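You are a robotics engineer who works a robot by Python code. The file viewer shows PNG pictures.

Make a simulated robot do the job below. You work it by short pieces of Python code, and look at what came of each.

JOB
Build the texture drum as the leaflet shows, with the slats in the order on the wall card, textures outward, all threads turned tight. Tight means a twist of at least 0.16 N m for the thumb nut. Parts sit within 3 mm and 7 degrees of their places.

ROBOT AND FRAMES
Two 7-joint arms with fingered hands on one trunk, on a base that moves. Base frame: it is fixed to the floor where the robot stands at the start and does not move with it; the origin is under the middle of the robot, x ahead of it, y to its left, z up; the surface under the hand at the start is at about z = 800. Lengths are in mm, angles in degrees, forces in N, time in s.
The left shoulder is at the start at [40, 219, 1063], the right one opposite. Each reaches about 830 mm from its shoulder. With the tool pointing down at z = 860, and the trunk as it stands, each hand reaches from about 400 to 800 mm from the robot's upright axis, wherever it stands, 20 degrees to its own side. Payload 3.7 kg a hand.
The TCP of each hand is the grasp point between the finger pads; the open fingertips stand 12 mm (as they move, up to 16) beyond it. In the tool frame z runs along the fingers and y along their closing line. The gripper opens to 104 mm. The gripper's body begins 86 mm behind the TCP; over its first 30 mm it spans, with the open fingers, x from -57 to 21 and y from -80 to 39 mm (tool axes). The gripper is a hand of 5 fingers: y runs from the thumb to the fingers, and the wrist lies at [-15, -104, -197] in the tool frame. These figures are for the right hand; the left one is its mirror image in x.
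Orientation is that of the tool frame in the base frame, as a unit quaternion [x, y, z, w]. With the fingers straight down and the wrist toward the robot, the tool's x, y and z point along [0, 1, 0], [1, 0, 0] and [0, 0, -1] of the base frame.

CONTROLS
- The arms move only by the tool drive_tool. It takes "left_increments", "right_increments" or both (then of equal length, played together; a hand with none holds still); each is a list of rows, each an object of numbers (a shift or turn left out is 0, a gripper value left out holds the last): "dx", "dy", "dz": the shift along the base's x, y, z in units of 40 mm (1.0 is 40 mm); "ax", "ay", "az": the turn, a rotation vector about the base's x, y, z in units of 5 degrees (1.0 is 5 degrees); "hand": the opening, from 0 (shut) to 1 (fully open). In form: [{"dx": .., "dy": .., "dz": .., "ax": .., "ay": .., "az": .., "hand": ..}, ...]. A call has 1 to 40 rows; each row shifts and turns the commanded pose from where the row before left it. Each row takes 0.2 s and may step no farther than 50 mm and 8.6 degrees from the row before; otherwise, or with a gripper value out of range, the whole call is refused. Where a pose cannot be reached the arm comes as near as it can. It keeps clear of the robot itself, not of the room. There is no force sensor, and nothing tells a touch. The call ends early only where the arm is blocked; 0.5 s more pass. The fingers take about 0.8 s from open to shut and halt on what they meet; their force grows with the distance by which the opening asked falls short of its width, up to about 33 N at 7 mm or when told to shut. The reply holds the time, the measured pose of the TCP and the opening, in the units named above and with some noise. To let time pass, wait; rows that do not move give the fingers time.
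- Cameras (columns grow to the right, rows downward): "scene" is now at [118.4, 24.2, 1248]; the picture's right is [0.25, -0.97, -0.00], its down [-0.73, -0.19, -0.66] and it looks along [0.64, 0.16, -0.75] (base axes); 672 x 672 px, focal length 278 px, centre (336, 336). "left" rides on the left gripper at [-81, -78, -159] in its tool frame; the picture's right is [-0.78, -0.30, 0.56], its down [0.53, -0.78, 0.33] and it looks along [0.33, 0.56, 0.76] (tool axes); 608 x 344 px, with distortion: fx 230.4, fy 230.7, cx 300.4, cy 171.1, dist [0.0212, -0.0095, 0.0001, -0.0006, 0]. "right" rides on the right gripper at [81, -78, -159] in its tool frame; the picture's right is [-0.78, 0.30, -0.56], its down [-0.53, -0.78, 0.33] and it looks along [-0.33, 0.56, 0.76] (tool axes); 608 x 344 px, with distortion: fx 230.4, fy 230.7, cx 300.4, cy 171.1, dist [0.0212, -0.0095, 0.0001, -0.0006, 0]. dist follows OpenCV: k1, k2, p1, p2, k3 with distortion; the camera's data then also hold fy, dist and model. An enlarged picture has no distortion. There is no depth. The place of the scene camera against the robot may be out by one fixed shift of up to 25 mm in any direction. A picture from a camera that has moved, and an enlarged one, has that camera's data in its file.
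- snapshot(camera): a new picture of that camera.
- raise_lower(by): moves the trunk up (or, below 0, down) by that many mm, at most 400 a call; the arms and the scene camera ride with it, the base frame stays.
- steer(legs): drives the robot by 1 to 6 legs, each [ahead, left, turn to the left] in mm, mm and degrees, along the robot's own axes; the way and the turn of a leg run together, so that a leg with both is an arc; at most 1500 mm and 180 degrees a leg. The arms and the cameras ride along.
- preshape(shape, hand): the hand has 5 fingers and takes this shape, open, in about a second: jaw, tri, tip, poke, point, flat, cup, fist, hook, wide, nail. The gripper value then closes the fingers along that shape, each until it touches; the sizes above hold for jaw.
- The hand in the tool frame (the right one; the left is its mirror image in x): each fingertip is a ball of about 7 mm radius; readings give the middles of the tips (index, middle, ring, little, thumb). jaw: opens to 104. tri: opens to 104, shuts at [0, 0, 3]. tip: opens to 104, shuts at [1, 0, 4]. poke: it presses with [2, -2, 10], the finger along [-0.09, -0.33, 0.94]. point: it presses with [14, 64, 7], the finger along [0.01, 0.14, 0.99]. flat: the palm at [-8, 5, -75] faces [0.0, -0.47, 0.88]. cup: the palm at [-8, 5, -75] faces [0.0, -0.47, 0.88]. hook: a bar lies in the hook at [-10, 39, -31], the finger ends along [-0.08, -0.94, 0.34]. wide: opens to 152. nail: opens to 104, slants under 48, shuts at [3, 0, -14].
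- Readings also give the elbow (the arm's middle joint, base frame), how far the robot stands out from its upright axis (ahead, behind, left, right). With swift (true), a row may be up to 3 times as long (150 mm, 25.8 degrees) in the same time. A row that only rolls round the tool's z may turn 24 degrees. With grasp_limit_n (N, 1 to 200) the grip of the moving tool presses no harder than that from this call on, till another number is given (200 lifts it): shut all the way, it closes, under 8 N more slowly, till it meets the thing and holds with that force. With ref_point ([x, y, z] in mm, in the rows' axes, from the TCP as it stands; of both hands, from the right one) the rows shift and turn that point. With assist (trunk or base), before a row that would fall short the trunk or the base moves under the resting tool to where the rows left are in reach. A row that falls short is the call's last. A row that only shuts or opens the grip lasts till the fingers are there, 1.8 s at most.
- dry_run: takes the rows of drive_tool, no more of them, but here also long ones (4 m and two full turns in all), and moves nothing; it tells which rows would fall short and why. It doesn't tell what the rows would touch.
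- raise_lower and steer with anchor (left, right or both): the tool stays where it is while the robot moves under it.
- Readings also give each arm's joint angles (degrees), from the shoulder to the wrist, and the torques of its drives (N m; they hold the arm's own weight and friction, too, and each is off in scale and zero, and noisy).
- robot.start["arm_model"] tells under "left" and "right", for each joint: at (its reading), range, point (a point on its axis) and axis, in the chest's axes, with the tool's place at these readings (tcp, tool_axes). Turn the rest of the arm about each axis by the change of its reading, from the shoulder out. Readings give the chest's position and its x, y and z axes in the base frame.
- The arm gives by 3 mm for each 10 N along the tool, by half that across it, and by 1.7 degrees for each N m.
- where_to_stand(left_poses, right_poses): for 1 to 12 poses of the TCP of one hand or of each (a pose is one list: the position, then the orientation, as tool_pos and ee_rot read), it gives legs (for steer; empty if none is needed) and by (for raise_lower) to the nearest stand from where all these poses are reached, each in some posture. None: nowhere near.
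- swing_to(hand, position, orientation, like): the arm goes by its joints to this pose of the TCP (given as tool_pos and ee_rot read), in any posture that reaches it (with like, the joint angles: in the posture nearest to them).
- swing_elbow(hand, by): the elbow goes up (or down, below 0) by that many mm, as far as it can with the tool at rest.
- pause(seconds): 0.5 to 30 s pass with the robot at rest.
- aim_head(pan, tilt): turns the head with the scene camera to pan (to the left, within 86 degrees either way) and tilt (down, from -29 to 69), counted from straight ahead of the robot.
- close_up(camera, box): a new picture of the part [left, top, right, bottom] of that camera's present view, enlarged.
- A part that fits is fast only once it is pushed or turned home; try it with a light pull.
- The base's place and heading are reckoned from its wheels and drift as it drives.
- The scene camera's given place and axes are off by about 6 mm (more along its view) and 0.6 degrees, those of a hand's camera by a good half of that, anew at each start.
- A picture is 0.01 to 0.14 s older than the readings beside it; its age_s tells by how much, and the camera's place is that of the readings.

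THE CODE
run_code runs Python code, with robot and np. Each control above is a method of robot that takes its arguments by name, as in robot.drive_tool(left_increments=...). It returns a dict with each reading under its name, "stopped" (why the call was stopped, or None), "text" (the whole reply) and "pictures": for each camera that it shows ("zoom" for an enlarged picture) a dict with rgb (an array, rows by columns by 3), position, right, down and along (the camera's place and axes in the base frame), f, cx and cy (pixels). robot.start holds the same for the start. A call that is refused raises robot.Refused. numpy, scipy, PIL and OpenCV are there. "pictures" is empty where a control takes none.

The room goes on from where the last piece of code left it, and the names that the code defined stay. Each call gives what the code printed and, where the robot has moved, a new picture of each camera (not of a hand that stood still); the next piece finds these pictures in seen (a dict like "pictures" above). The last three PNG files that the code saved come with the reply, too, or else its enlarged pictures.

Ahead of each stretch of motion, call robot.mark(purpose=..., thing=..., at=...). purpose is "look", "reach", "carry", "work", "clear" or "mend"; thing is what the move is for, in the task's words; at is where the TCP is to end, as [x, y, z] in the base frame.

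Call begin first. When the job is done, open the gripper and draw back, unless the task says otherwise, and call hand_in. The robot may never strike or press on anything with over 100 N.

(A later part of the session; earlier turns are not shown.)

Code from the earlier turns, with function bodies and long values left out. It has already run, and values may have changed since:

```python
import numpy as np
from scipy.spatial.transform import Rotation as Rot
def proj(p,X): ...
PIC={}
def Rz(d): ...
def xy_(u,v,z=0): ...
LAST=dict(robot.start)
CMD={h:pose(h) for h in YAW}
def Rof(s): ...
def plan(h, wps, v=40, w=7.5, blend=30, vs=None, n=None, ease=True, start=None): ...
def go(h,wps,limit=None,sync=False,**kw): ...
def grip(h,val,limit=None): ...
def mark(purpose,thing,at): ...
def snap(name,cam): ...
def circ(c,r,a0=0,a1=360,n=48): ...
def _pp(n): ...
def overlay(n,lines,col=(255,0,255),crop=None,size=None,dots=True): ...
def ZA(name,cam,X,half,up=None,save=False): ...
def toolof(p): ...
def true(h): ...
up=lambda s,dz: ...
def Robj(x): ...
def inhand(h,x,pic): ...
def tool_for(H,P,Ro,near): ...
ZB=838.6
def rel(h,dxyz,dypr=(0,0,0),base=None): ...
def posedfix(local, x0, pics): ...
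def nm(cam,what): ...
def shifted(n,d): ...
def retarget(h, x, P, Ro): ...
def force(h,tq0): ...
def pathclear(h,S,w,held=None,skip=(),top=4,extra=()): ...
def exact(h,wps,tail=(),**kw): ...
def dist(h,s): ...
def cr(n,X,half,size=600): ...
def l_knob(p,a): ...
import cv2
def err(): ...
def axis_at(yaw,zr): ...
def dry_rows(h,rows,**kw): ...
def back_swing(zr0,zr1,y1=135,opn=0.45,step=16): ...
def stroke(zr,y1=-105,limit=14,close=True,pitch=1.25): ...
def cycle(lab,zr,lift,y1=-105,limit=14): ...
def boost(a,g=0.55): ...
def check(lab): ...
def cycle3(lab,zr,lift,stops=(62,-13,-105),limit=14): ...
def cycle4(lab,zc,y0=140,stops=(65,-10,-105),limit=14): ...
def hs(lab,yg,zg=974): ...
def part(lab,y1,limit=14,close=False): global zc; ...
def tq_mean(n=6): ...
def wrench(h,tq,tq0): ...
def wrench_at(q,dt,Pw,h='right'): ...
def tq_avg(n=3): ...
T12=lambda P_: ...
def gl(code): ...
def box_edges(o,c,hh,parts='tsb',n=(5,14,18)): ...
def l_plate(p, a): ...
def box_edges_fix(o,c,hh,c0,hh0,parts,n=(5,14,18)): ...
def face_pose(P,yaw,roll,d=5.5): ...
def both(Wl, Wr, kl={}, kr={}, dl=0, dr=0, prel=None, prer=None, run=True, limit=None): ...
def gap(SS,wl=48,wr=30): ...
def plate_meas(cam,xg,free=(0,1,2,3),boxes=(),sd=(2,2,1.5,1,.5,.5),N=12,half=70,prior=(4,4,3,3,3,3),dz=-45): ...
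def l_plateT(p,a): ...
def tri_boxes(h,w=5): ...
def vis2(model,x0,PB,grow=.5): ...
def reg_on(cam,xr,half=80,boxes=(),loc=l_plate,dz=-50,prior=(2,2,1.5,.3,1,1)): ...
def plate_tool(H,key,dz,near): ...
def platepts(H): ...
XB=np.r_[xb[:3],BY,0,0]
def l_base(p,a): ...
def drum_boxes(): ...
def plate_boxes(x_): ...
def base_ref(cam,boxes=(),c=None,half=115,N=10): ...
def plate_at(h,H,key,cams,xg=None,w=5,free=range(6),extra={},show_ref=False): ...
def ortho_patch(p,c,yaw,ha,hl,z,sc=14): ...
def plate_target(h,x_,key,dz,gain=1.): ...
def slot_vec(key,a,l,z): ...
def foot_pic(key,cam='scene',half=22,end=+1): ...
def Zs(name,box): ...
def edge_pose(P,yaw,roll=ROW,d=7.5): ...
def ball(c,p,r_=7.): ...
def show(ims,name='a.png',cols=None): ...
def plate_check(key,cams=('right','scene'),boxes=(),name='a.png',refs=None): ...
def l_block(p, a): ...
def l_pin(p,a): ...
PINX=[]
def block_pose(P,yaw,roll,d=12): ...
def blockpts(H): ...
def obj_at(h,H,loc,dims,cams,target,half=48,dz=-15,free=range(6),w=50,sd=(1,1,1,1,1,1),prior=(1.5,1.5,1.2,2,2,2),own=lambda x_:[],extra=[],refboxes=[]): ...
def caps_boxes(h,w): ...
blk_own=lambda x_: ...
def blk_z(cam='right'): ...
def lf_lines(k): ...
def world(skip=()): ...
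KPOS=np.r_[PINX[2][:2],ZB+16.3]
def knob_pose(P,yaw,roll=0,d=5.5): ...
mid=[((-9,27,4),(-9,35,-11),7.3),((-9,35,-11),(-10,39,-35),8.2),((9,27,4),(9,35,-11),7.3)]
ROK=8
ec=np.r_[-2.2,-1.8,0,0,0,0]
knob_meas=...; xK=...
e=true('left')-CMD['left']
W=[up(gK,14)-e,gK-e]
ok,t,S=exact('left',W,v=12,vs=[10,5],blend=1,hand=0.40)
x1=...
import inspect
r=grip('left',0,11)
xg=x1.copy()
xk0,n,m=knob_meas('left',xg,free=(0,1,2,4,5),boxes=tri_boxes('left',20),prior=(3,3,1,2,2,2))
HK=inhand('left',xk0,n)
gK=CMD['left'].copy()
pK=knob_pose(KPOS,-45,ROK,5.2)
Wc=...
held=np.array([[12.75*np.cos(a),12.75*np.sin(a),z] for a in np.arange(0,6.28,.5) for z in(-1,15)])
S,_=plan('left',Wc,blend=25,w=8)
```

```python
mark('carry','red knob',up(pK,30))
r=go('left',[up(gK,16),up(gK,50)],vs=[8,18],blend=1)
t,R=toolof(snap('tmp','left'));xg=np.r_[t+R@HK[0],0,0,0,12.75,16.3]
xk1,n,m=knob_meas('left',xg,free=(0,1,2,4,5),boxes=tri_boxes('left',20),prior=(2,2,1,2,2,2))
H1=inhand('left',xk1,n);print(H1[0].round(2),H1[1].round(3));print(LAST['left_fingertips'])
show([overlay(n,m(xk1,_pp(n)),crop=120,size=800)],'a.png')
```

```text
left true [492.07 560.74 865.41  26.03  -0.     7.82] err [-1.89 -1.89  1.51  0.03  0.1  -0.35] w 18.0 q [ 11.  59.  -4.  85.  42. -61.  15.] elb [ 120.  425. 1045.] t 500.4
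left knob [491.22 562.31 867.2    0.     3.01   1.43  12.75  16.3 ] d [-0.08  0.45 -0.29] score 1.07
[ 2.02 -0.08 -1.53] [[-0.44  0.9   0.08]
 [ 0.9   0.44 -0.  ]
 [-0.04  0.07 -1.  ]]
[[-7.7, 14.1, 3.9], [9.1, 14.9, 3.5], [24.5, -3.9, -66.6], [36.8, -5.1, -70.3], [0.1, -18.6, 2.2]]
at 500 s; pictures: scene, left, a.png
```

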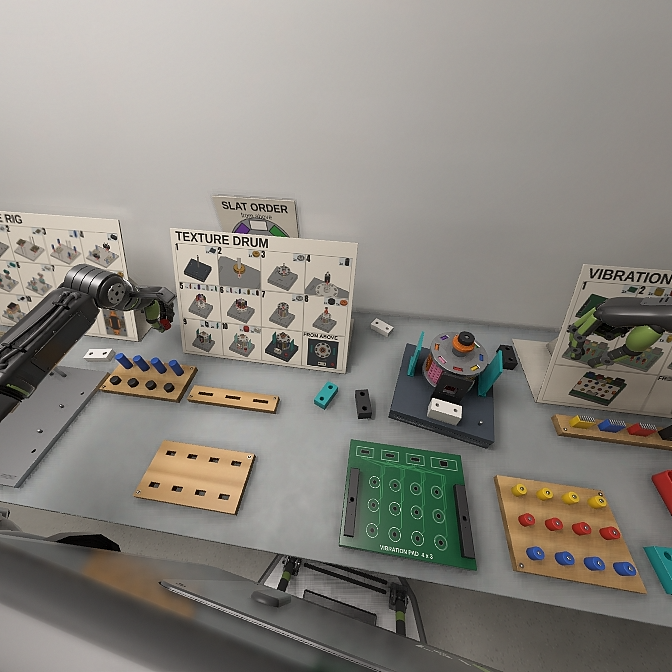

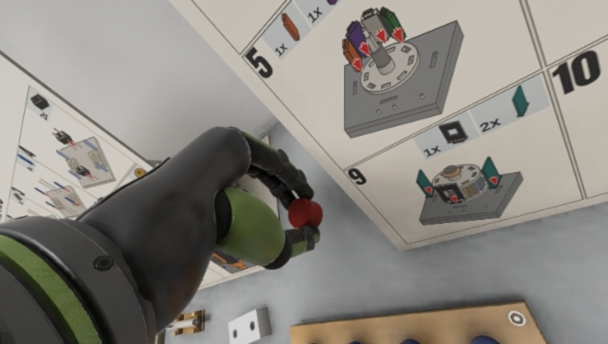

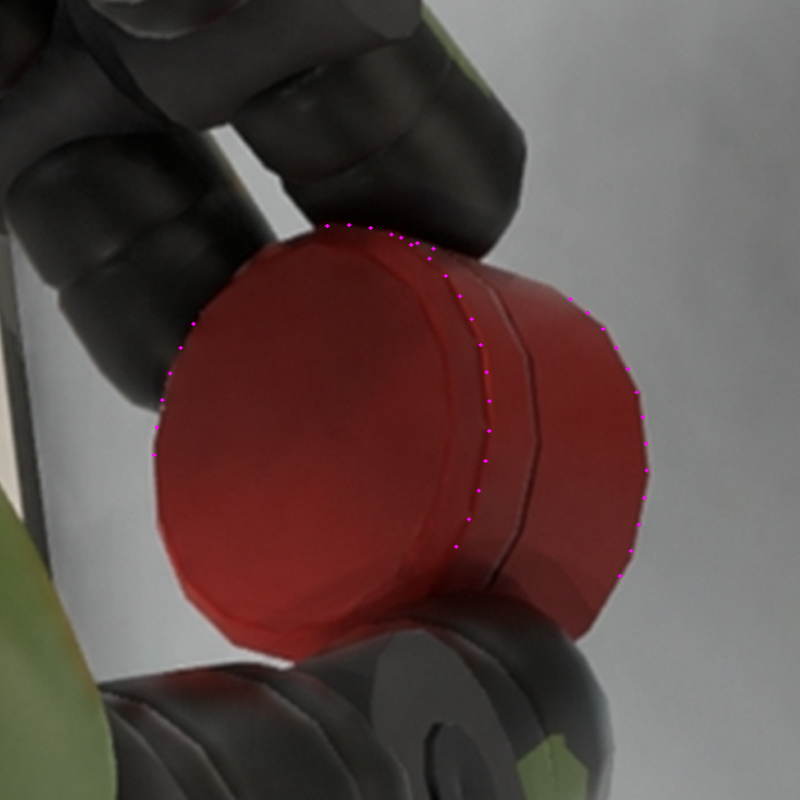

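```python
hv=tool_for(H1,KPOS+[0,0,22],Rz(-71),-45);print(hv)
hv0=tool_for(H1,KPOS,Rz(-71),-45)
hv[3:]=[-45,0,6];hv[:3]=KPOS+[0,0,22]-Rof(hv)@H1[0]
hvc=hv-ec
Wc=[np.r_[xy_(540,380,915),15,0,8],np.array([490,100,925,-20,0,8.]),np.array([520,-185,912,-45,0,6.]),hvc]
kw=dict(blend=25,w=8,vs=[35,45,45,20],v=45)
ok,t,S=exact('left',Wc,**kw);print(ok,t,len(S))
print(pathclear('left',S,20,held=held,top=6,extra=mid))
print(pathclear('left',np.array([hv,up(hv,-23)]),34,top=6,extra=mid))
print(min(dist('left',s) for s in S))
```

```text
[ 546.55 -200.09  875.22  -44.97   -0.03    4.48]
True every row is in reach 24
[(5.9, 'gW', 12, 22.0), (12.3, 'top2', 13, 23.0), (13.2, 'top3', 13, 23.0), (14.9, 'top1', 12, 23.0), (18.1, 'block', 6, 22.4), (19.3, 'yellow', 13, 23.0)]
[(0.7, 'base', 6, 1.0), (8.2, 'green', 6, 1.0), (10.5, 'gW', 12, 0.0), (11.3, 'block', 4, 1.0), (15.1, 'top2', 13, 0.0), (16.0, 'top3', 13, 0.0)]
275.01383589418276
at 500 s; pictures: scene
```

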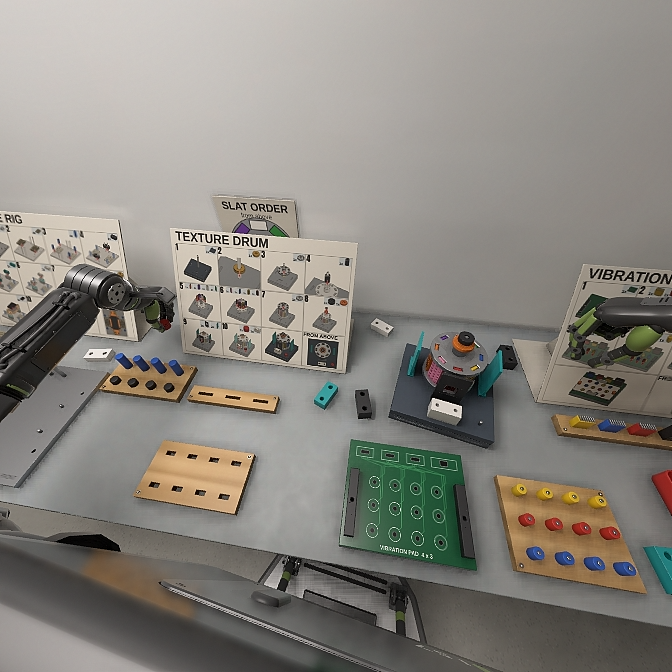

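```python
for yw in(-45,-50,-55):
  for wp in([515,-200,905],[510,-205,900]):
    hv=np.r_[0,0,0,yw,0,6.];hv[:3]=KPOS+[0,0,22]-Rof(hv)@H1[0];hvc=hv-ec
    Wc=[np.r_[xy_(540,380,915),15,0,8],np.array([490,100,925,-20,0,8.]),np.array([495,-130,920,yw+5,0,6.]),np.r_[wp,yw,0,6.],hvc]
    kw=dict(blend=25,w=8,vs=[35,45,45,35,18],v=45)
    ok,t,S=exact('left',Wc,**kw);print(yw,wp,ok,t,len(S),pathclear('left',S,20,held=held,top=3,extra=mid))
  print('   seat',pathclear('left',np.array([hv,up(hv,-22)]),34,top=5,extra=mid))
```

```text
-45 [515, -200, 905] True every row is in reach 24 [(8.8, 'gW', 12, 22.7), (12.3, 'top2', 13, 23.0), (13.2, 'top3', 13, 23.0)]
-45 [510, -205, 900] True every row is in reach 24 [(8.9, 'gW', 12, 23.0), (12.3, 'top2', 13, 23.0), (13.2, 'top3', 13, 23.0)]
   seat [(1.7, 'base', 6, 1.0), (9.2, 'green', 6, 1.0), (10.5, 'gW', 12, 0.0), (11.3, 'block', 4, 1.0), (15.1, 'top2', 13, 0.0)]
-50 [515, -200, 905] True every row is in reach 24 [(10.9, 'gW', 12, 22.7), (14.0, 'top2', 13, 23.0), (14.2, 'top3', 13, 23.0)]
-50 [510, -205, 900] True every row is in reach 24 [(11.0, 'gW', 12, 23.0), (14.0, 'top2', 13, 23.0), (14.2, 'top3', 13, 23.0)]
   seat [(1.7, 'base', 6, 1.0), (8.6, 'block', 4, 1.0), (9.2, 'green', 6, 1.0), (12.6, 'gW', 12, 0.0), (16.8, 'top2', 13, 0.0)]
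-55 [515, -200, 905] True every row is in reach 24 [(13.2, 'gW', 12, 22.4), (15.0, 'gR', 13, 23.0), (15.8, 'top1', 12, 23.0)]
-55 [510, -205, 900] True every row is in reach 24 [(13.4, 'gW', 12, 23.0), (15.0, 'gR', 13, 23.0), (15.8, 'top1', 12, 23.0)]
   seat [(1.7, 'base', 6, 1.0), (6.1, 'block', 4, 1.0), (9.2, 'green', 6, 1.0), (15.0, 'gW', 12, 0.0), (16.6, 'gR', 13, 0.0)]
at 500 s; pictures: scene
```

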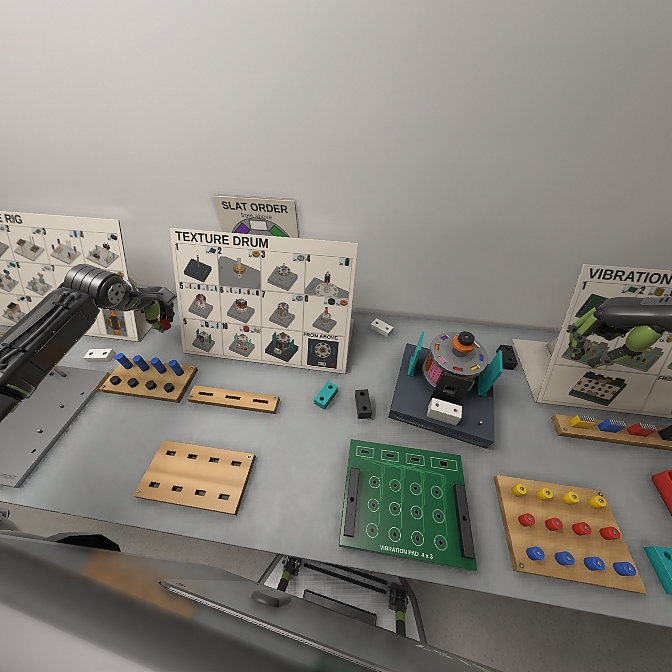

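```python
yw=-47
hv=np.r_[0,0,0,yw,0,6.];hv[:3]=KPOS+[0,0,22]-Rof(hv)@H1[0];hvc=hv-ec*0.5
Wc=[np.r_[xy_(540,380,915),15,0,8],np.array([490,100,925,-20,0,8.]),np.array([495,-130,920,yw+5,0,6.]),np.r_[513,-202,903,yw,0,6.],hvc]
kw=dict(blend=25,w=8,vs=[30,45,45,35,16],v=45)
ok,t,S=exact('left',Wc,**kw);pc=pathclear('left',S,20,held=held,top=3,extra=mid);print(ok,t,pc)
if ok and pc[0][0]>8:
    mark('carry','red knob',hv0)
    r=go('left',Wc,**kw);print(LAST['left_fingertips'])
    pinl=[l+PINX[2][:3] for l in [circ([0,0,0],2,n=12)]] if False else []
    xf,H2,P3=obj_at('left',H1,l_knob,[12.75,16.3],('left','right','scene'),KPOS,half=40,dz=-12,free=[0,1,2,4,5],w=20)
```

```text
True every row is in reach [(10.5, 'gW', 12, 24.0), (14.3, 'top2', 13, 24.0), (14.9, 'top3', 13, 24.0)]
left true [ 545.78 -203.25  876.39  -47.26   -0.03    5.69] err [-1.86 -4.14  1.22 -0.26 -0.03 -0.31] w 18.0 q [ 60.  -4. -82.  88.  36. -68.  32.] elb [ 393.  154. 1049.] t 506.3
[[-7.7, 14.1, 3.9], [9.1, 14.9, 3.5], [24.5, -3.9, -66.6], [36.8, -5.1, -70.3], [0.1, -18.6, 2.2]]
left off [ 2.1   0.42 -0.11] yaw 0.25 score 0.67
right off [ 1.37 -0.57  0.56] yaw 0.07 score 1.15
scene off [0.17 0.46 0.29] yaw 0.03 score 0.69
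pred bottom-seat (a,l,up) [-2.84 -3.22 23.32] top [-3.11 -3.43 23.32] yaw -77.65 lean [-0.95 -0.74]
fit  bottom-seat (a,l,up) [-2.24 -3.05 22.22] top [-2.25 -3.33 22.22] yaw -77.65 lean [-0.02 -0.98]
score 0.9
Traceback (most recent call last):
  File "code290", line 10, in <module>
    xf,H2,P3=obj_at('left',H1,l_knob,[12.75,16.3],('left','right','scene'),KPOS,half=40,dz=-12,free=[0,1,2,4,5],w=20)
             ~~~~~~^^^^^^^^^^^^^^^^^^^^^^^^^^^^^^^^^^^^^^^^^^^^^^^^^^^^^^^^^^^^^^^^^^^^^^^^^^^^^^^^^^^^^^^^^^^^^^^^^^
  File "code271", line 23, in obj_at
    show([overlay(p_,m(xf,_pp(p_))+list(extra),crop=70,size=630) for p_ in P3],'a.png')
          ~~~~~~~^^^^^^^^^^^^^^^^^^^^^^^^^^^^^^^^^^^^^^^^^^^^^^^
  File "code18", line 49, in overlay
    A=np.vstack(Q);c=(A.min(0)+A.max(0))/2;h=(A.max(0)-A.min(0)).max()/2+crop
ValueError: need at least one array to concatenate
at 506 s; pictures: scene, left, 2729_zoom.png, 2731_zoom.png, 2733_zoom.png
```

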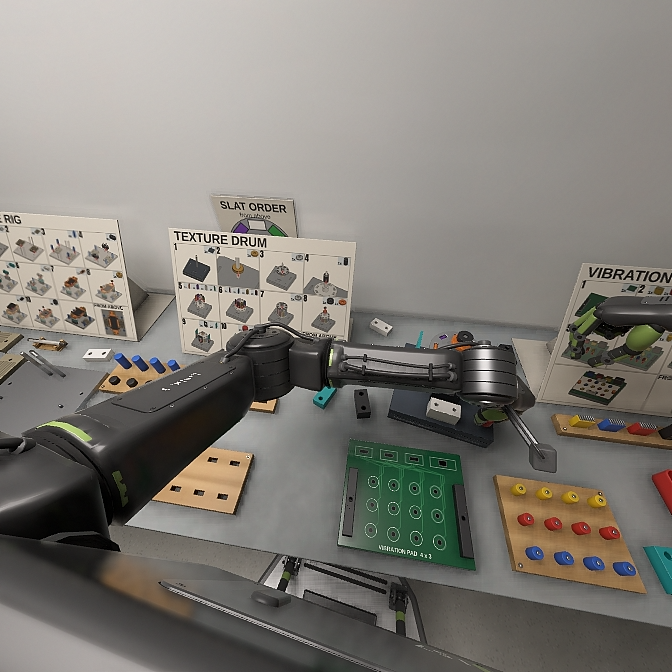

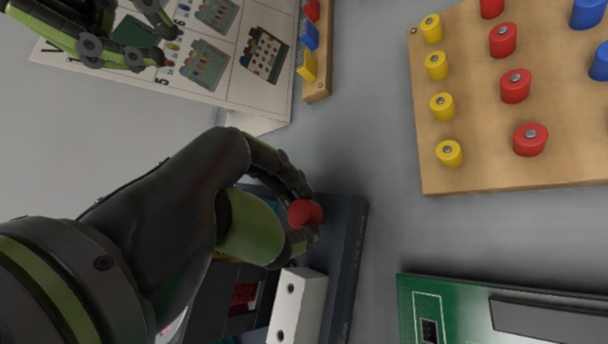

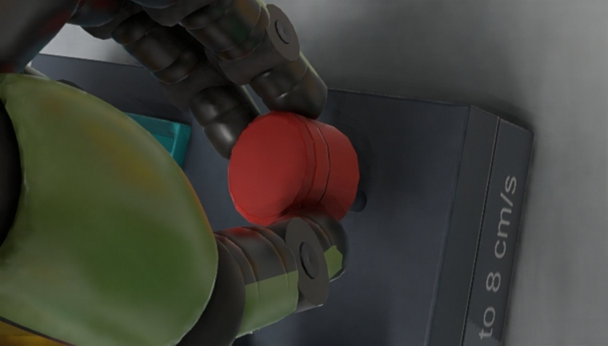

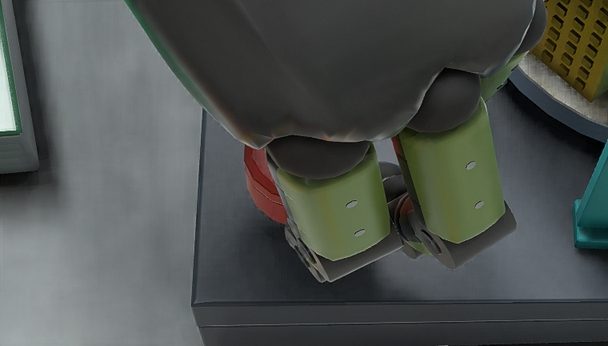

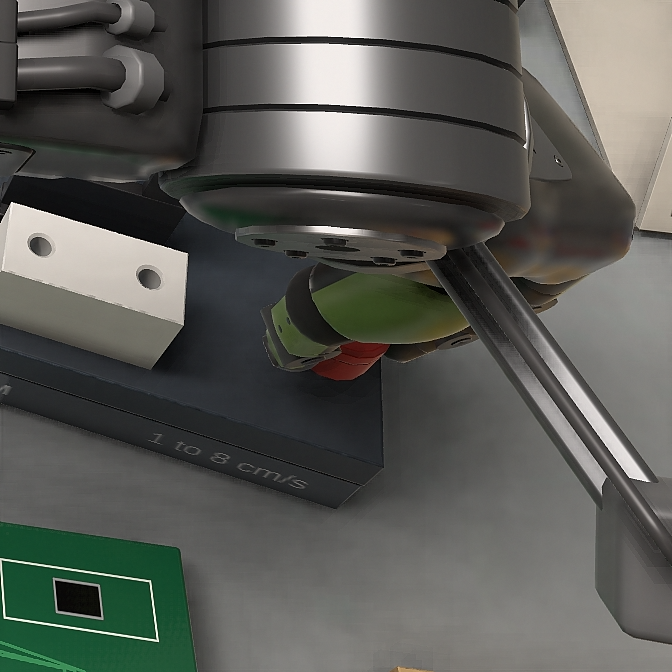

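```python
def knob_at(H,w=20,cams=('left','right','scene'),free=[0,1,2,4,5],half=36):
    h='left';t,R=toolof(snap('tmp',h));Pn=t+R@H[0];Rn=R@H[1];yw=np.degrees(np.arctan2(Rn[1,0],Rn[0,0]));rv=np.degrees(Rot.from_matrix(Rn@Rz(yw).T).as_rotvec())
    xp=np.r_[Pn,yw,rv[:2],12.75,16.3];HB_=tri_boxes(h,w)+[(t+R@[15,-30,-115],[85,110,100],R)]
    own=[(xp[:3]-[0,0,8],[24,24,17],np.eye(3))]
    D={c:base_ref(c,HB_+own,N=18,**(dict(c=KPOS+[0,10,-20],half=75) if c=='left' else {})) for c in cams};sh={c:D[c][0][:3]-XB[:3] for c in cams}
    P3={}
    for c in cams:
        n=nm(c,'ob');ZA(n,c,xp[:3]-sh[h]+sh[c]+[0,0,-14],half);P3[c]=(n,shifted(n,sh[c]))
    xp[:3]-=sh[h]
    return xp,sh,P3,[(np.array(b[0])-sh[h],b[1],b[2]) for b in HB_],D
xp,sh,P3,HBs,D=knob_at(H1)
print(xp.round(2))
ims=[]
for c,(n,p_) in P3.items():
    L=posedfix(l_knob,xp,[p_])(xp,p_)+posedfix(l_pin,PINX[2],[p_])(PINX[2],p_)+[circ(np.r_[KPOS[:2],ZB],2.98,n=16)]
    ims.append(overlay(p_,L,crop=60,size=630))
show(ims,'a.png')
d,n,m=D['left'];show([overlay(n,m(d,_pp(n)))],'b.png')
```

```text
left off [1.48 0.56 1.07] yaw 0.15 score 0.57
right off [ 1.37 -0.53  0.5 ] yaw 0.04 score 1.14
scene off [0.14 0.46 0.34] yaw 0.02 score 0.69
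[ 545.61 -202.5   877.04  -73.29    0.81   -0.89   12.75   16.3 ]
at 506 s; pictures: a.png, b.png
```

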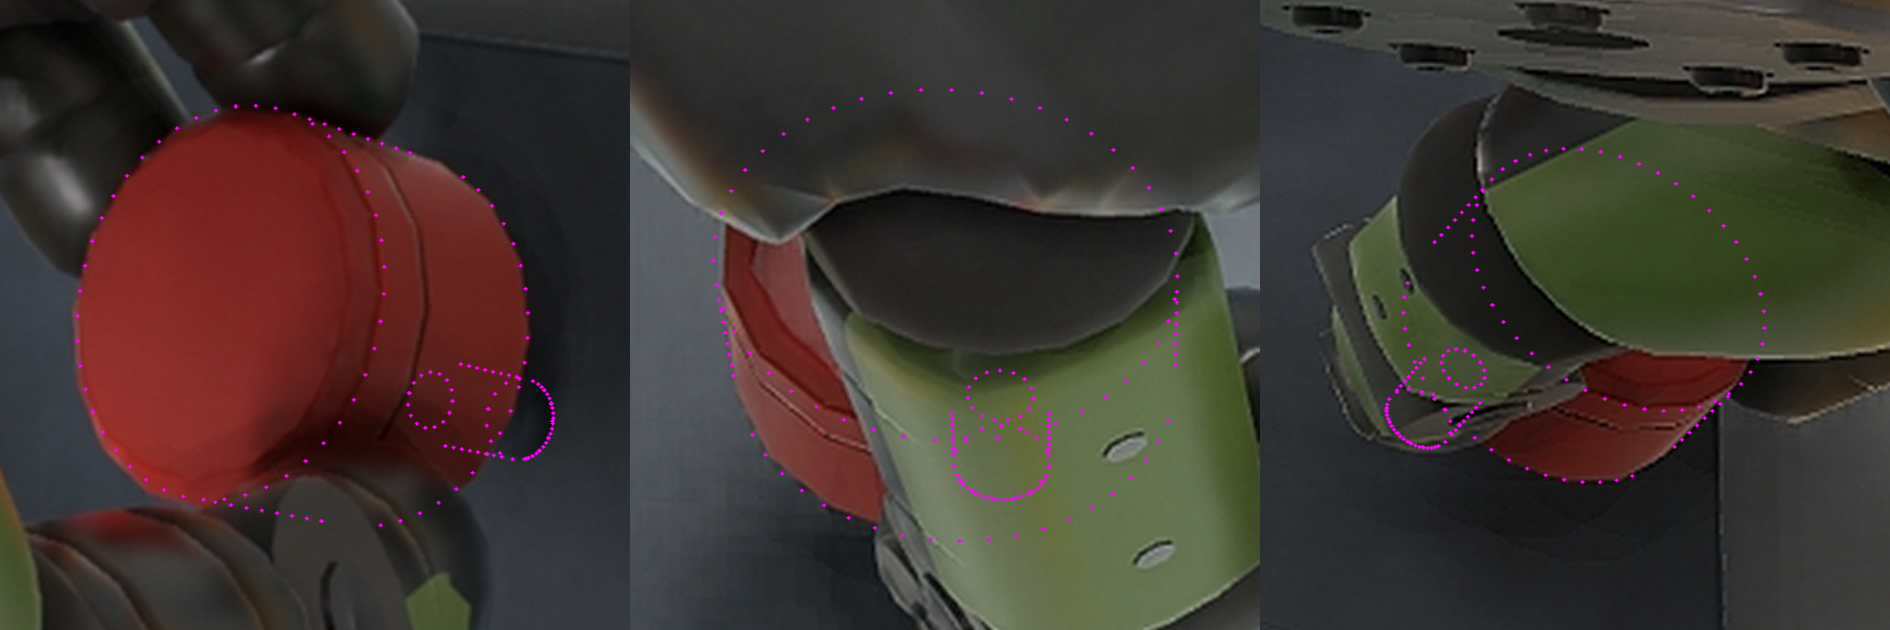

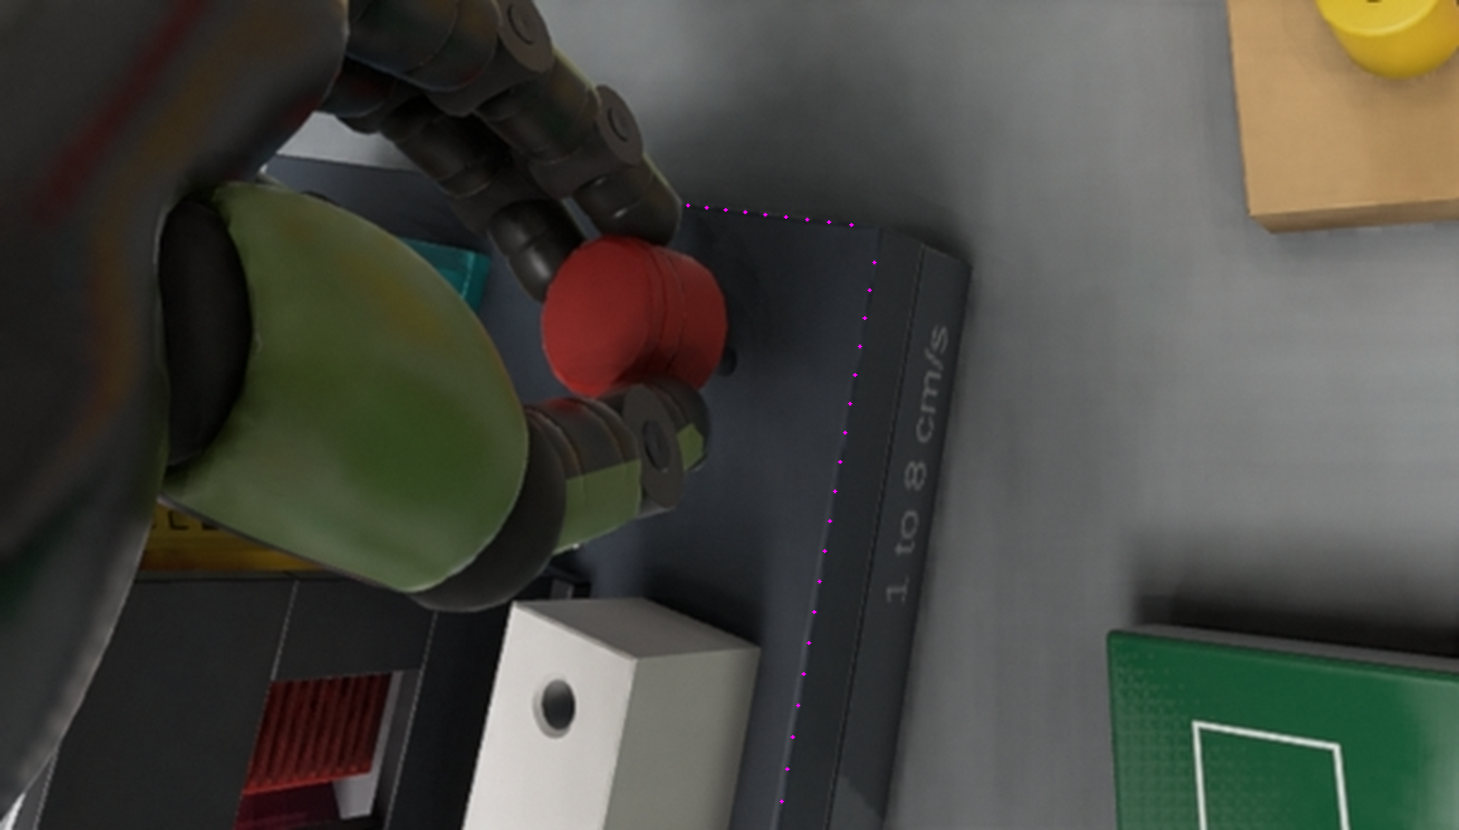

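```python
from scipy.optimize import least_squares
from scipy import ndimage as ndi
def red_contour(p_):
    im=p_['rgb'].astype(float);g=cv2.GaussianBlur(im,(0,0),1.0)
    red=(g[...,0]-.5*(g[...,1]+g[...,2]))
    return red,g
def knob_sil(x,p_,n=720):
    a=np.linspace(0,2*np.pi,90,endpoint=False);R=Robj(x)
    L=np.vstack([np.c_[x[6]*np.cos(a),x[6]*np.sin(a),np.full(90,z)] for z in(0,-x[7])])@R.T+x[:3]
    q=proj(p_,L).reshape(-1,2);return cv2.convexHull(q.astype(np.float32))
def knob_pts(x,p_,band=14):
    # points on the red outline whose outside is grey/blue background or lies close to the hull
    red,g=red_contour(p_);hull=knob_sil(x,p_).reshape(-1,2).astype(float);c=hull.mean(0);out=[]
    Hh=np.vstack([hull,hull[:1]]);s=np.r_[0,np.cumsum(np.linalg.norm(np.diff(Hh,axis=0),axis=1))];sc=s[-1]/100  # px per mm approx
    for u in np.linspace(0,s[-1],120,endpoint=False):
        q=np.array([np.interp(u,s,Hh[:,k]) for k in(0,1)]);q2=np.array([np.interp((u+sc)%s[-1],s,Hh[:,k]) for k in(0,1)])-np.array([np.interp((u-sc)%s[-1],s,Hh[:,k]) for k in(0,1)])
        nn=np.array([q2[1],-q2[0]]);nn/=np.linalg.norm(nn);nn*=np.sign(nn@(q-c))
        ts=np.linspace(-2.2,2.2,45)*sc;Q=q+ts[:,None]*nn
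        pr=ndi.map_coordinates(red,[Q[:,1],Q[:,0]],order=1);col=np.array([ndi.map_coordinates(g[...,k],[Q[-4:,1],Q[-4:,0]],order=1).mean() for k in range(3)])
        if pr[:6].mean()>22 and pr[-6:].mean()<3 and col[2]>=col[0]-2 and col[2]>=col[1]-3 and col.mean()>20:
            gr=-np.gradient(pr);i=gr.argmax();wgt=np.clip(gr[max(0,i-4):i+5],0,None);out.append(q+nn*(ts[max(0,i-4):i+5]@wgt/wgt.sum()))
    return np.array(out).reshape(-1,2),sc
def knob_fit(xp,P,prior=(2,2,1,2,2),name='a.png'):
    x=xp.copy();idx=[0,1,2,4,5]
    for it in range(2):
        pts={c:knob_pts(x,p_) for c,p_ in P.items()}
        def res(v):
            y=xp.copy();y[idx]=v;r=[]
            for c,p_ in P.items():
                h_=knob_sil(y,p_);r+=[cv2.pointPolygonTest(h_,(float(a),float(b)),True)/pts[c][1]/.3*(.5 if c=='left' else 1) for a,b in pts[c][0]]
            return np.r_[r,(v-xp[idx])/prior]
        s=least_squares(res,x[idx],loss='soft_l1',diff_step=None,x_scale=1,jac=lambda v:np.stack([(res(v+.05*e)-res(v-.05*e))/.1 for e in np.eye(5)],1));x[idx]=s.x
    b=x[:3]+Robj(x)@[0,0,-x[7]]
    print({c:len(pts[c][0]) for c in P},'rms',np.sqrt(np.mean(s.fun**2)).round(2),'bottom-seat',(b-np.r_[KPOS[:2],ZB]).round(2),'top',(x[:3]-KPOS).round(2),'lean',np.degrees(Robj(x)[:2,2]).round(2))
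    ims=[]
    for c,p_ in P.items():
        q=dict(p_);im=p_['rgb'].copy()
        for a in pts[c][0]:cv2.circle(im,(int(a[0]*16),int(a[1]*16)),20,(0,255,0),-1,cv2.LINE_AA,4)
        q['rgb']=im;ims.append(overlay(q,posedfix(l_knob,x,[p_])(x,p_)+[circ(np.r_[KPOS[:2],ZB],2.98,n=16)],crop=50,size=630))
    show(ims,name);return x
xp[6]=12.65
xf=knob_fit(xp,{c:v[1] for c,v in P3.items()})
```

```text
{'left': 62, 'right': 30, 'scene': 32} rms 0.56 bottom-seat [-2.01 -3.4  22.01] top [-1.97 -3.64 22.  ] lean [ 0.17 -0.83]
at 506 s; pictures: a.png
```

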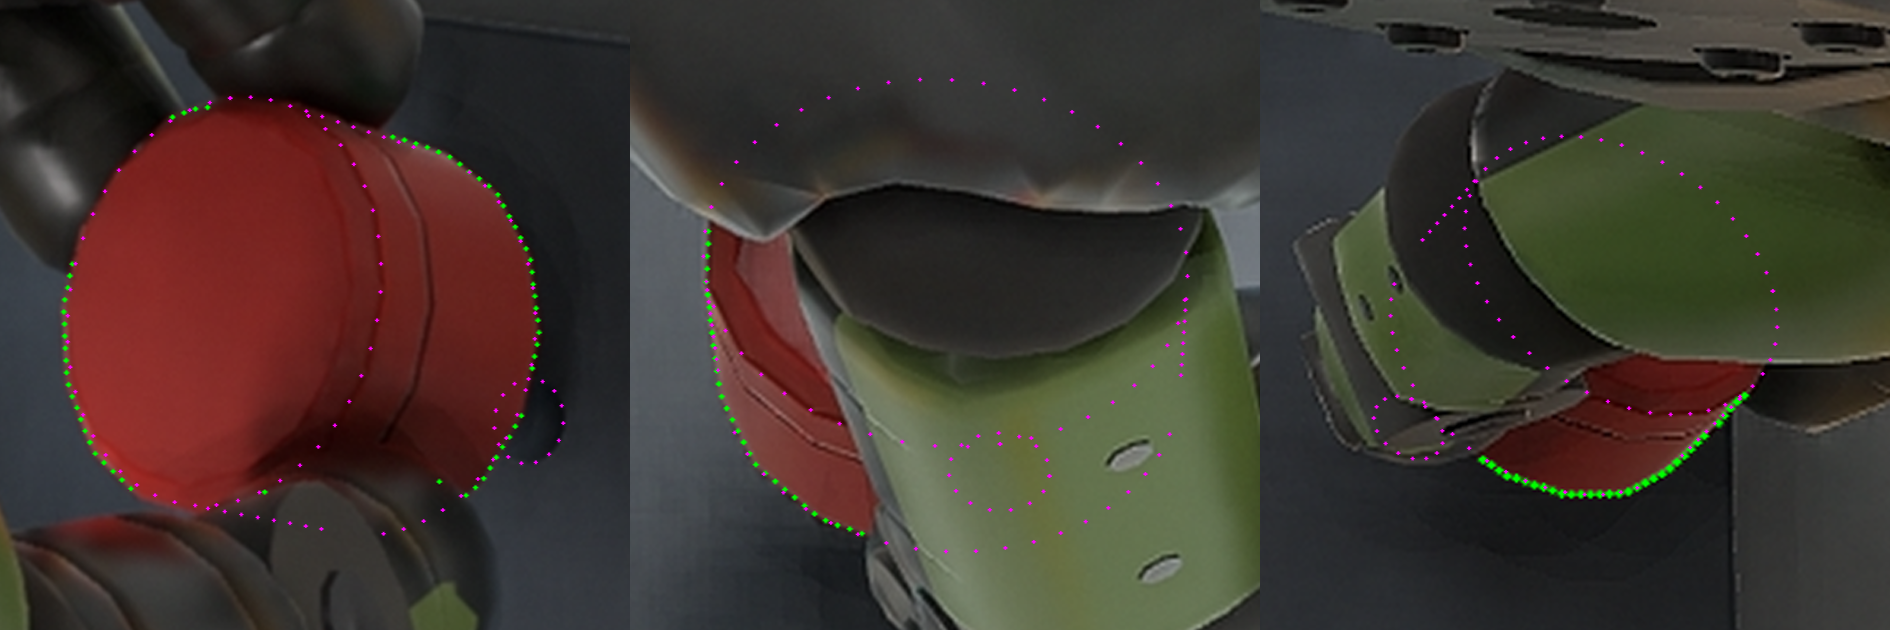

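```python
tg=retarget('left',xf,KPOS+[0,0,13.5],Rz(xf[3]));print(tg.round(2),CMD['left'])
H2=inhand('left',np.r_[xf[:3]+sh['left'],xf[3:]],P3['left'][0])
mark('carry','red knob',up(tg,-13.5))
r=go('left',[tg],v=4,blend=1)
xp,sh,P3,HBs,D=knob_at(H2);xp[6]=12.65
print((xp[:3]-KPOS).round(2))
xf=knob_fit(xp,{c:v[1] for c,v in P3.items()})
```

```text
[ 549.61 -195.5   866.62  -47.      0.72    5.55] [ 547.64 -199.11  875.17  -47.      0.      6.  ]
left true [ 547.04 -197.83  866.74  -47.35    0.7     5.35] err [-2.57 -2.32  0.11 -0.35 -0.02 -0.2 ] w 18.0 q [ 62.  -2. -85.  88.  37. -64.  34.] elb [ 395.  163. 1055.] t 507.3
left off [-0.2   1.43  1.36] yaw 0.13 score 0.55
right off [ 1.61 -0.39  0.24] yaw -0.02 score 1.13
scene off [0.13 0.32 0.36] yaw 0.02 score 0.65
[ 0.97  0.95 12.05]
{'left': 52, 'right': 28, 'scene': 8} rms 0.49 bottom-seat [ 0.21  1.08 12.99] top [ 0.26  1.11 12.99] lean [0.16 0.08]
at 507 s; pictures: scene, left, a.png
```

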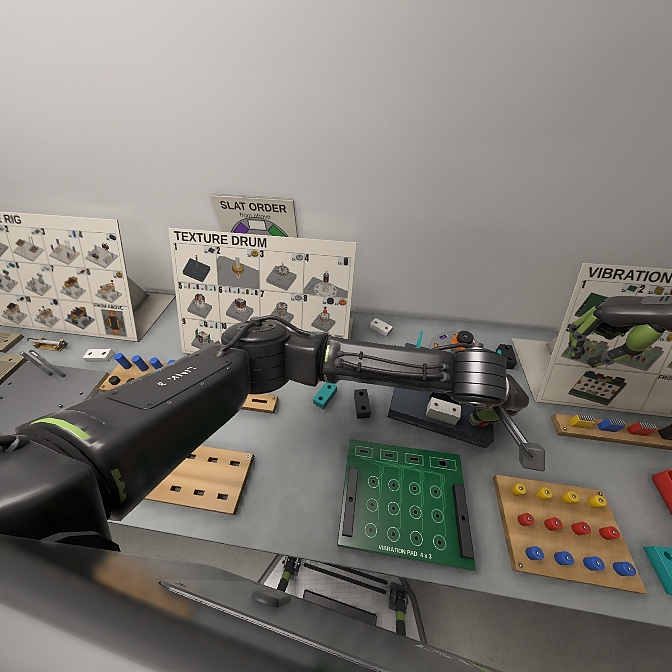

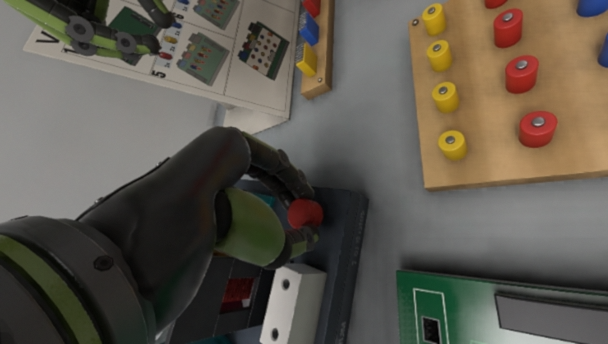

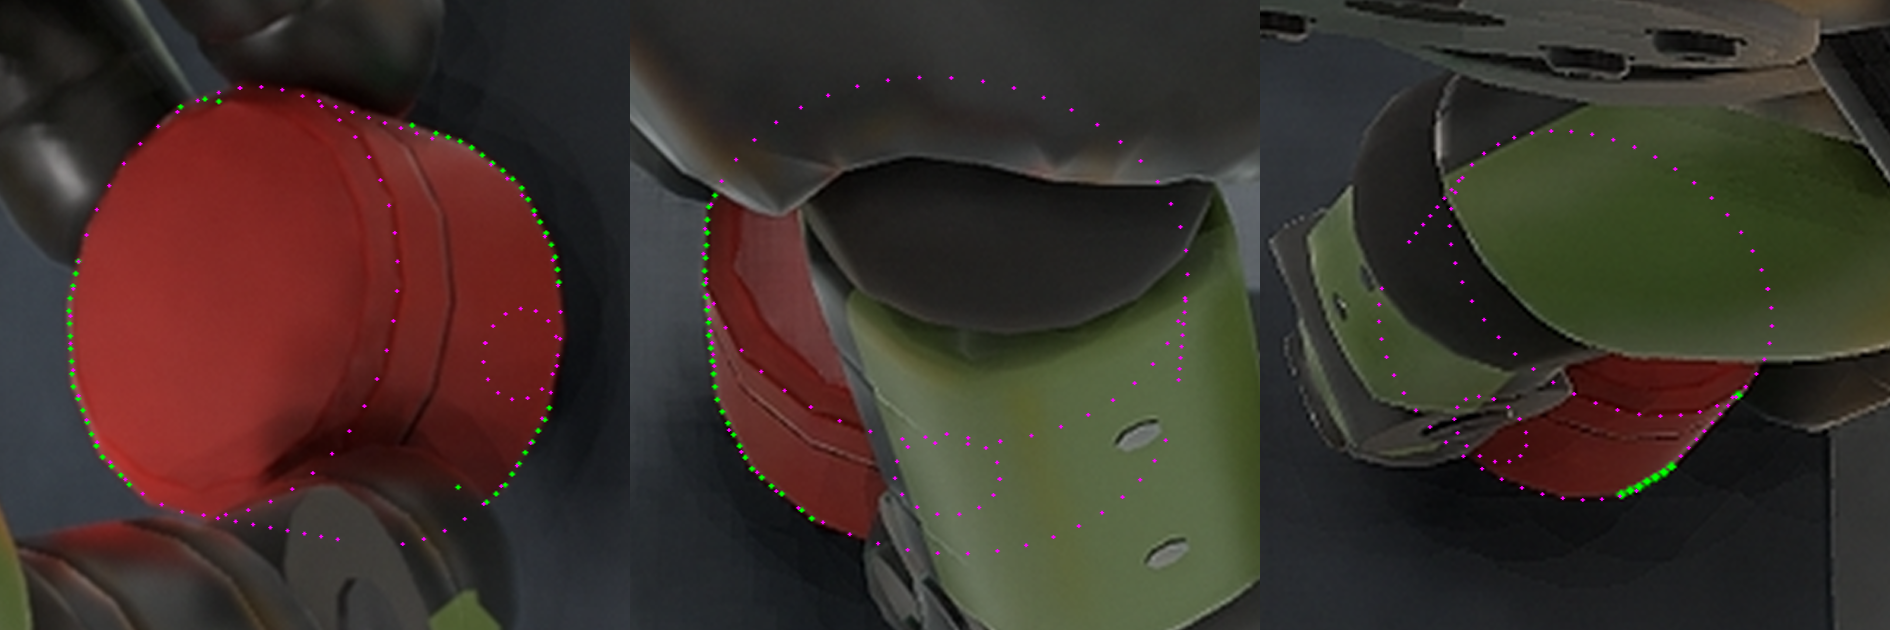

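```python
tq0=np.array(LAST['left_joint torques']);H3=inhand('left',np.r_[xf[:3]+sh['left'],xf[3:]],P3['left'][0])
a_=rel('left',[-.2,-.95,-.8])
mark('carry','red knob',up(a_,-12.2))
r=go('left',[a_,up(a_,-6.2)],v=1.6,blend=.2)
print(force('left',tq0).round(1),LAST['left_fingertips'])
xp,sh,P3,HBs,D=knob_at(H2);xp[6]=12.65
print((xp[:3]-KPOS).round(2))
xf=knob_fit(xp,{c:v[1] for c,v in P3.items()})
```

```text
left true [ 547.51 -199.21  861.43  -47.27    0.68    5.3 ] err [-1.9  -2.76  1.81 -0.27 -0.04 -0.25] w 18.5 q [ 62.  -2. -86.  87.  36. -64.  34.] elb [ 395.  159. 1054.] t 508.6
[-0.2  0.5 -0.4] [[-7.7, 14.1, 3.9], [9.1, 14.9, 3.5], [24.5, -3.9, -66.6], [36.8, -5.1, -70.3], [0.1, -18.6, 2.2]]
left off [-6.1  -0.17 -1.96] yaw 0.09 score 0.59
right off [ 1.59 -0.37  0.24] yaw -0.02 score 1.14
scene off [-0.01  0.39  0.65] yaw 0.04 score 0.73
[ 7.33  1.16 10.06]
{'left': 37, 'right': 0, 'scene': 0} rms 0.57 bottom-seat [ 6.98  1.04 10.74] top [ 6.95  1.39 10.74] lean [-0.1   1.23]
at 509 s; pictures: scene, left, a.png
```

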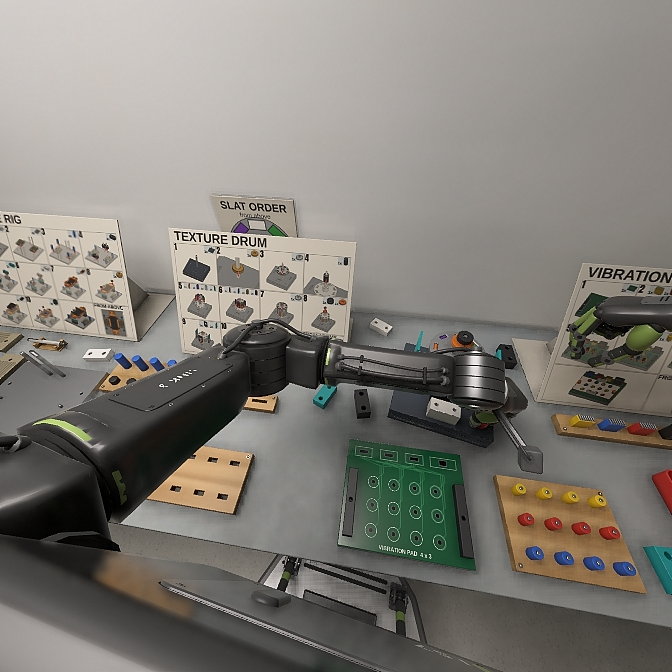

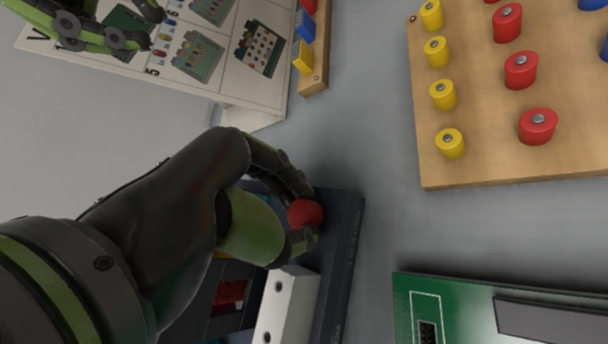

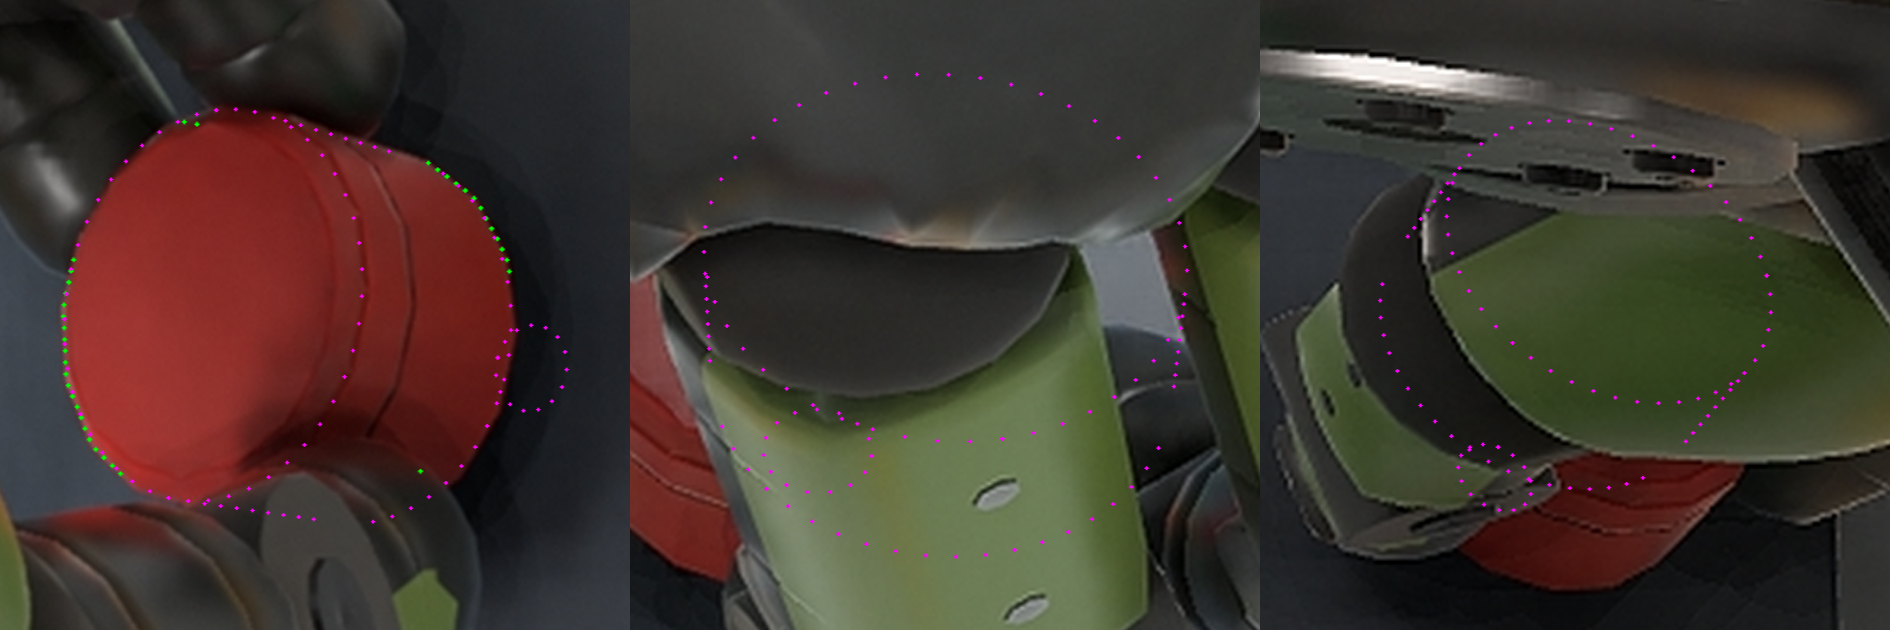

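```python
def knob_rs(z0,name='a.png',dxy=(0,0)):
    t,R=toolof(snap('tmp','left'));HB_=tri_boxes('left',20)+[(t+R@[15,-30,-115],[85,110,100],R),(KPOS+[0,0,z0-8],[24,24,17],np.eye(3))]
    xp=np.r_[KPOS+[dxy[0],dxy[1],z0],0,0,0,12.65,16.3];P={}
    for c in('right','scene'):
        s_=base_ref(c,HB_,N=18)[0][:3]-XB[:3];n=nm(c,'ob');ZA(n,c,xp[:3]+s_+[0,0,-12],34);P[c]=shifted(n,s_)
    return knob_fit(xp,P,prior=(1,1,3,1,1),name=name)
_src=inspect.getsource(knob_pts).replace('col.mean()>20','col.mean()>8').replace('pr[:6].mean()>22','pr[:6].mean()>16');exec(_src)
xf=knob_rs(6.5)
t,R=toolof(snap('tmp','left'));xg=np.r_[t+R@H3[0],xf[3:]]
xk2,n,m=knob_meas('left',np.r_[t+R@H1[0],0,0,0,12.75,16.3],free=(0,1,2,4,5),boxes=tri_boxes('left',20),prior=(2,2,1,2,2,2));print(inhand('left',xk2,n)[0].round(2),H1[0].round(2))
```

```text
right off [ 1.6  -0.35  0.23] yaw -0.02 score 1.14
scene off [-0.01  0.4   0.64] yaw 0.03 score 0.73
{'right': 30, 'scene': 34} rms 0.53 bottom-seat [-0.29 -0.22  6.69] top [-0.2  -0.28  6.69] lean [ 0.32 -0.19]
left knob [ 548.24 -197.68  863.94    0.      0.05   -0.53   12.75   16.3 ] d [-0.57  0.2   0.8 ] score 1.15
[ 1.81 -0.6  -2.36] [ 2.02 -0.08 -1.53]
at 509 s; pictures: a.png
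```

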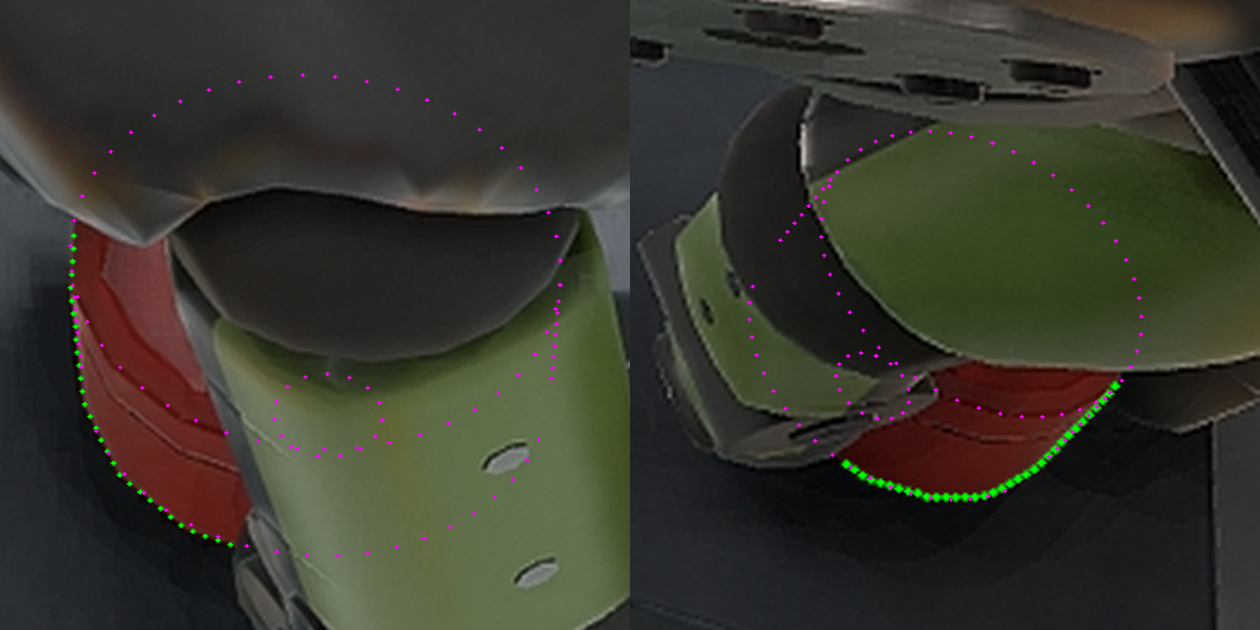

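```python
zs=CMD['left'][2]-6.7;seatK=up(CMD['left'],-6.7)
mark('work','red knob',seatK)
r=go('left',[up(seatK,-4)],v=2,blend=.2)
print(force('left',tq0).round(1),LAST['left_fingertips'])
xf=knob_rs(1)
t,R=toolof(snap('tmp','left'))
xk2,n,m=knob_meas('left',np.r_[t+R@H1[0],0,0,0,12.75,16.3],free=(0,1,2,4,5),boxes=tri_boxes('left',20),prior=(2,2,1,2,2,2));print(inhand('left',xk2,n)[0].round(2),H1[0].round(2))
show([overlay(n,m(xk2,_pp(n)),crop=200,size=800)],'b.png')
```

```text
left true [ 548.48 -200.48  854.37  -47.32    0.99    5.37] err [-0.93 -4.03  5.45 -0.32  0.27 -0.18] w 18.6 q [ 61.  -2. -86.  86.  35. -63.  34.] elb [ 393.  160. 1046.] t 510.1
[0.9 0.2 6.7] [[-9.2, 13.8, 4.5], [9.3, 15.3, 3.0], [24.5, -3.9, -66.6], [36.8, -5.1, -70.3], [1.4, -19.1, 3.5]]
right off [1.34 0.18 1.63] yaw 0.16 score 1.16
scene off [-0.14  0.37  0.7 ] yaw -0.01 score 0.76
{'right': 29, 'scene': 32} rms 0.45 bottom-seat [-0.11 -0.06  1.  ] top [-0.19 -0.2   1.  ] lean [-0.27 -0.49]
left knob [ 549.   -198.47  858.4     0.      0.11    0.64   12.75   16.3 ] d [-0.78  0.67  2.32] score 1.07
[ 2.11 -1.06 -3.87] [ 2.02 -0.08 -1.53]
at 510 s; pictures: scene, left, a.png, b.png
```

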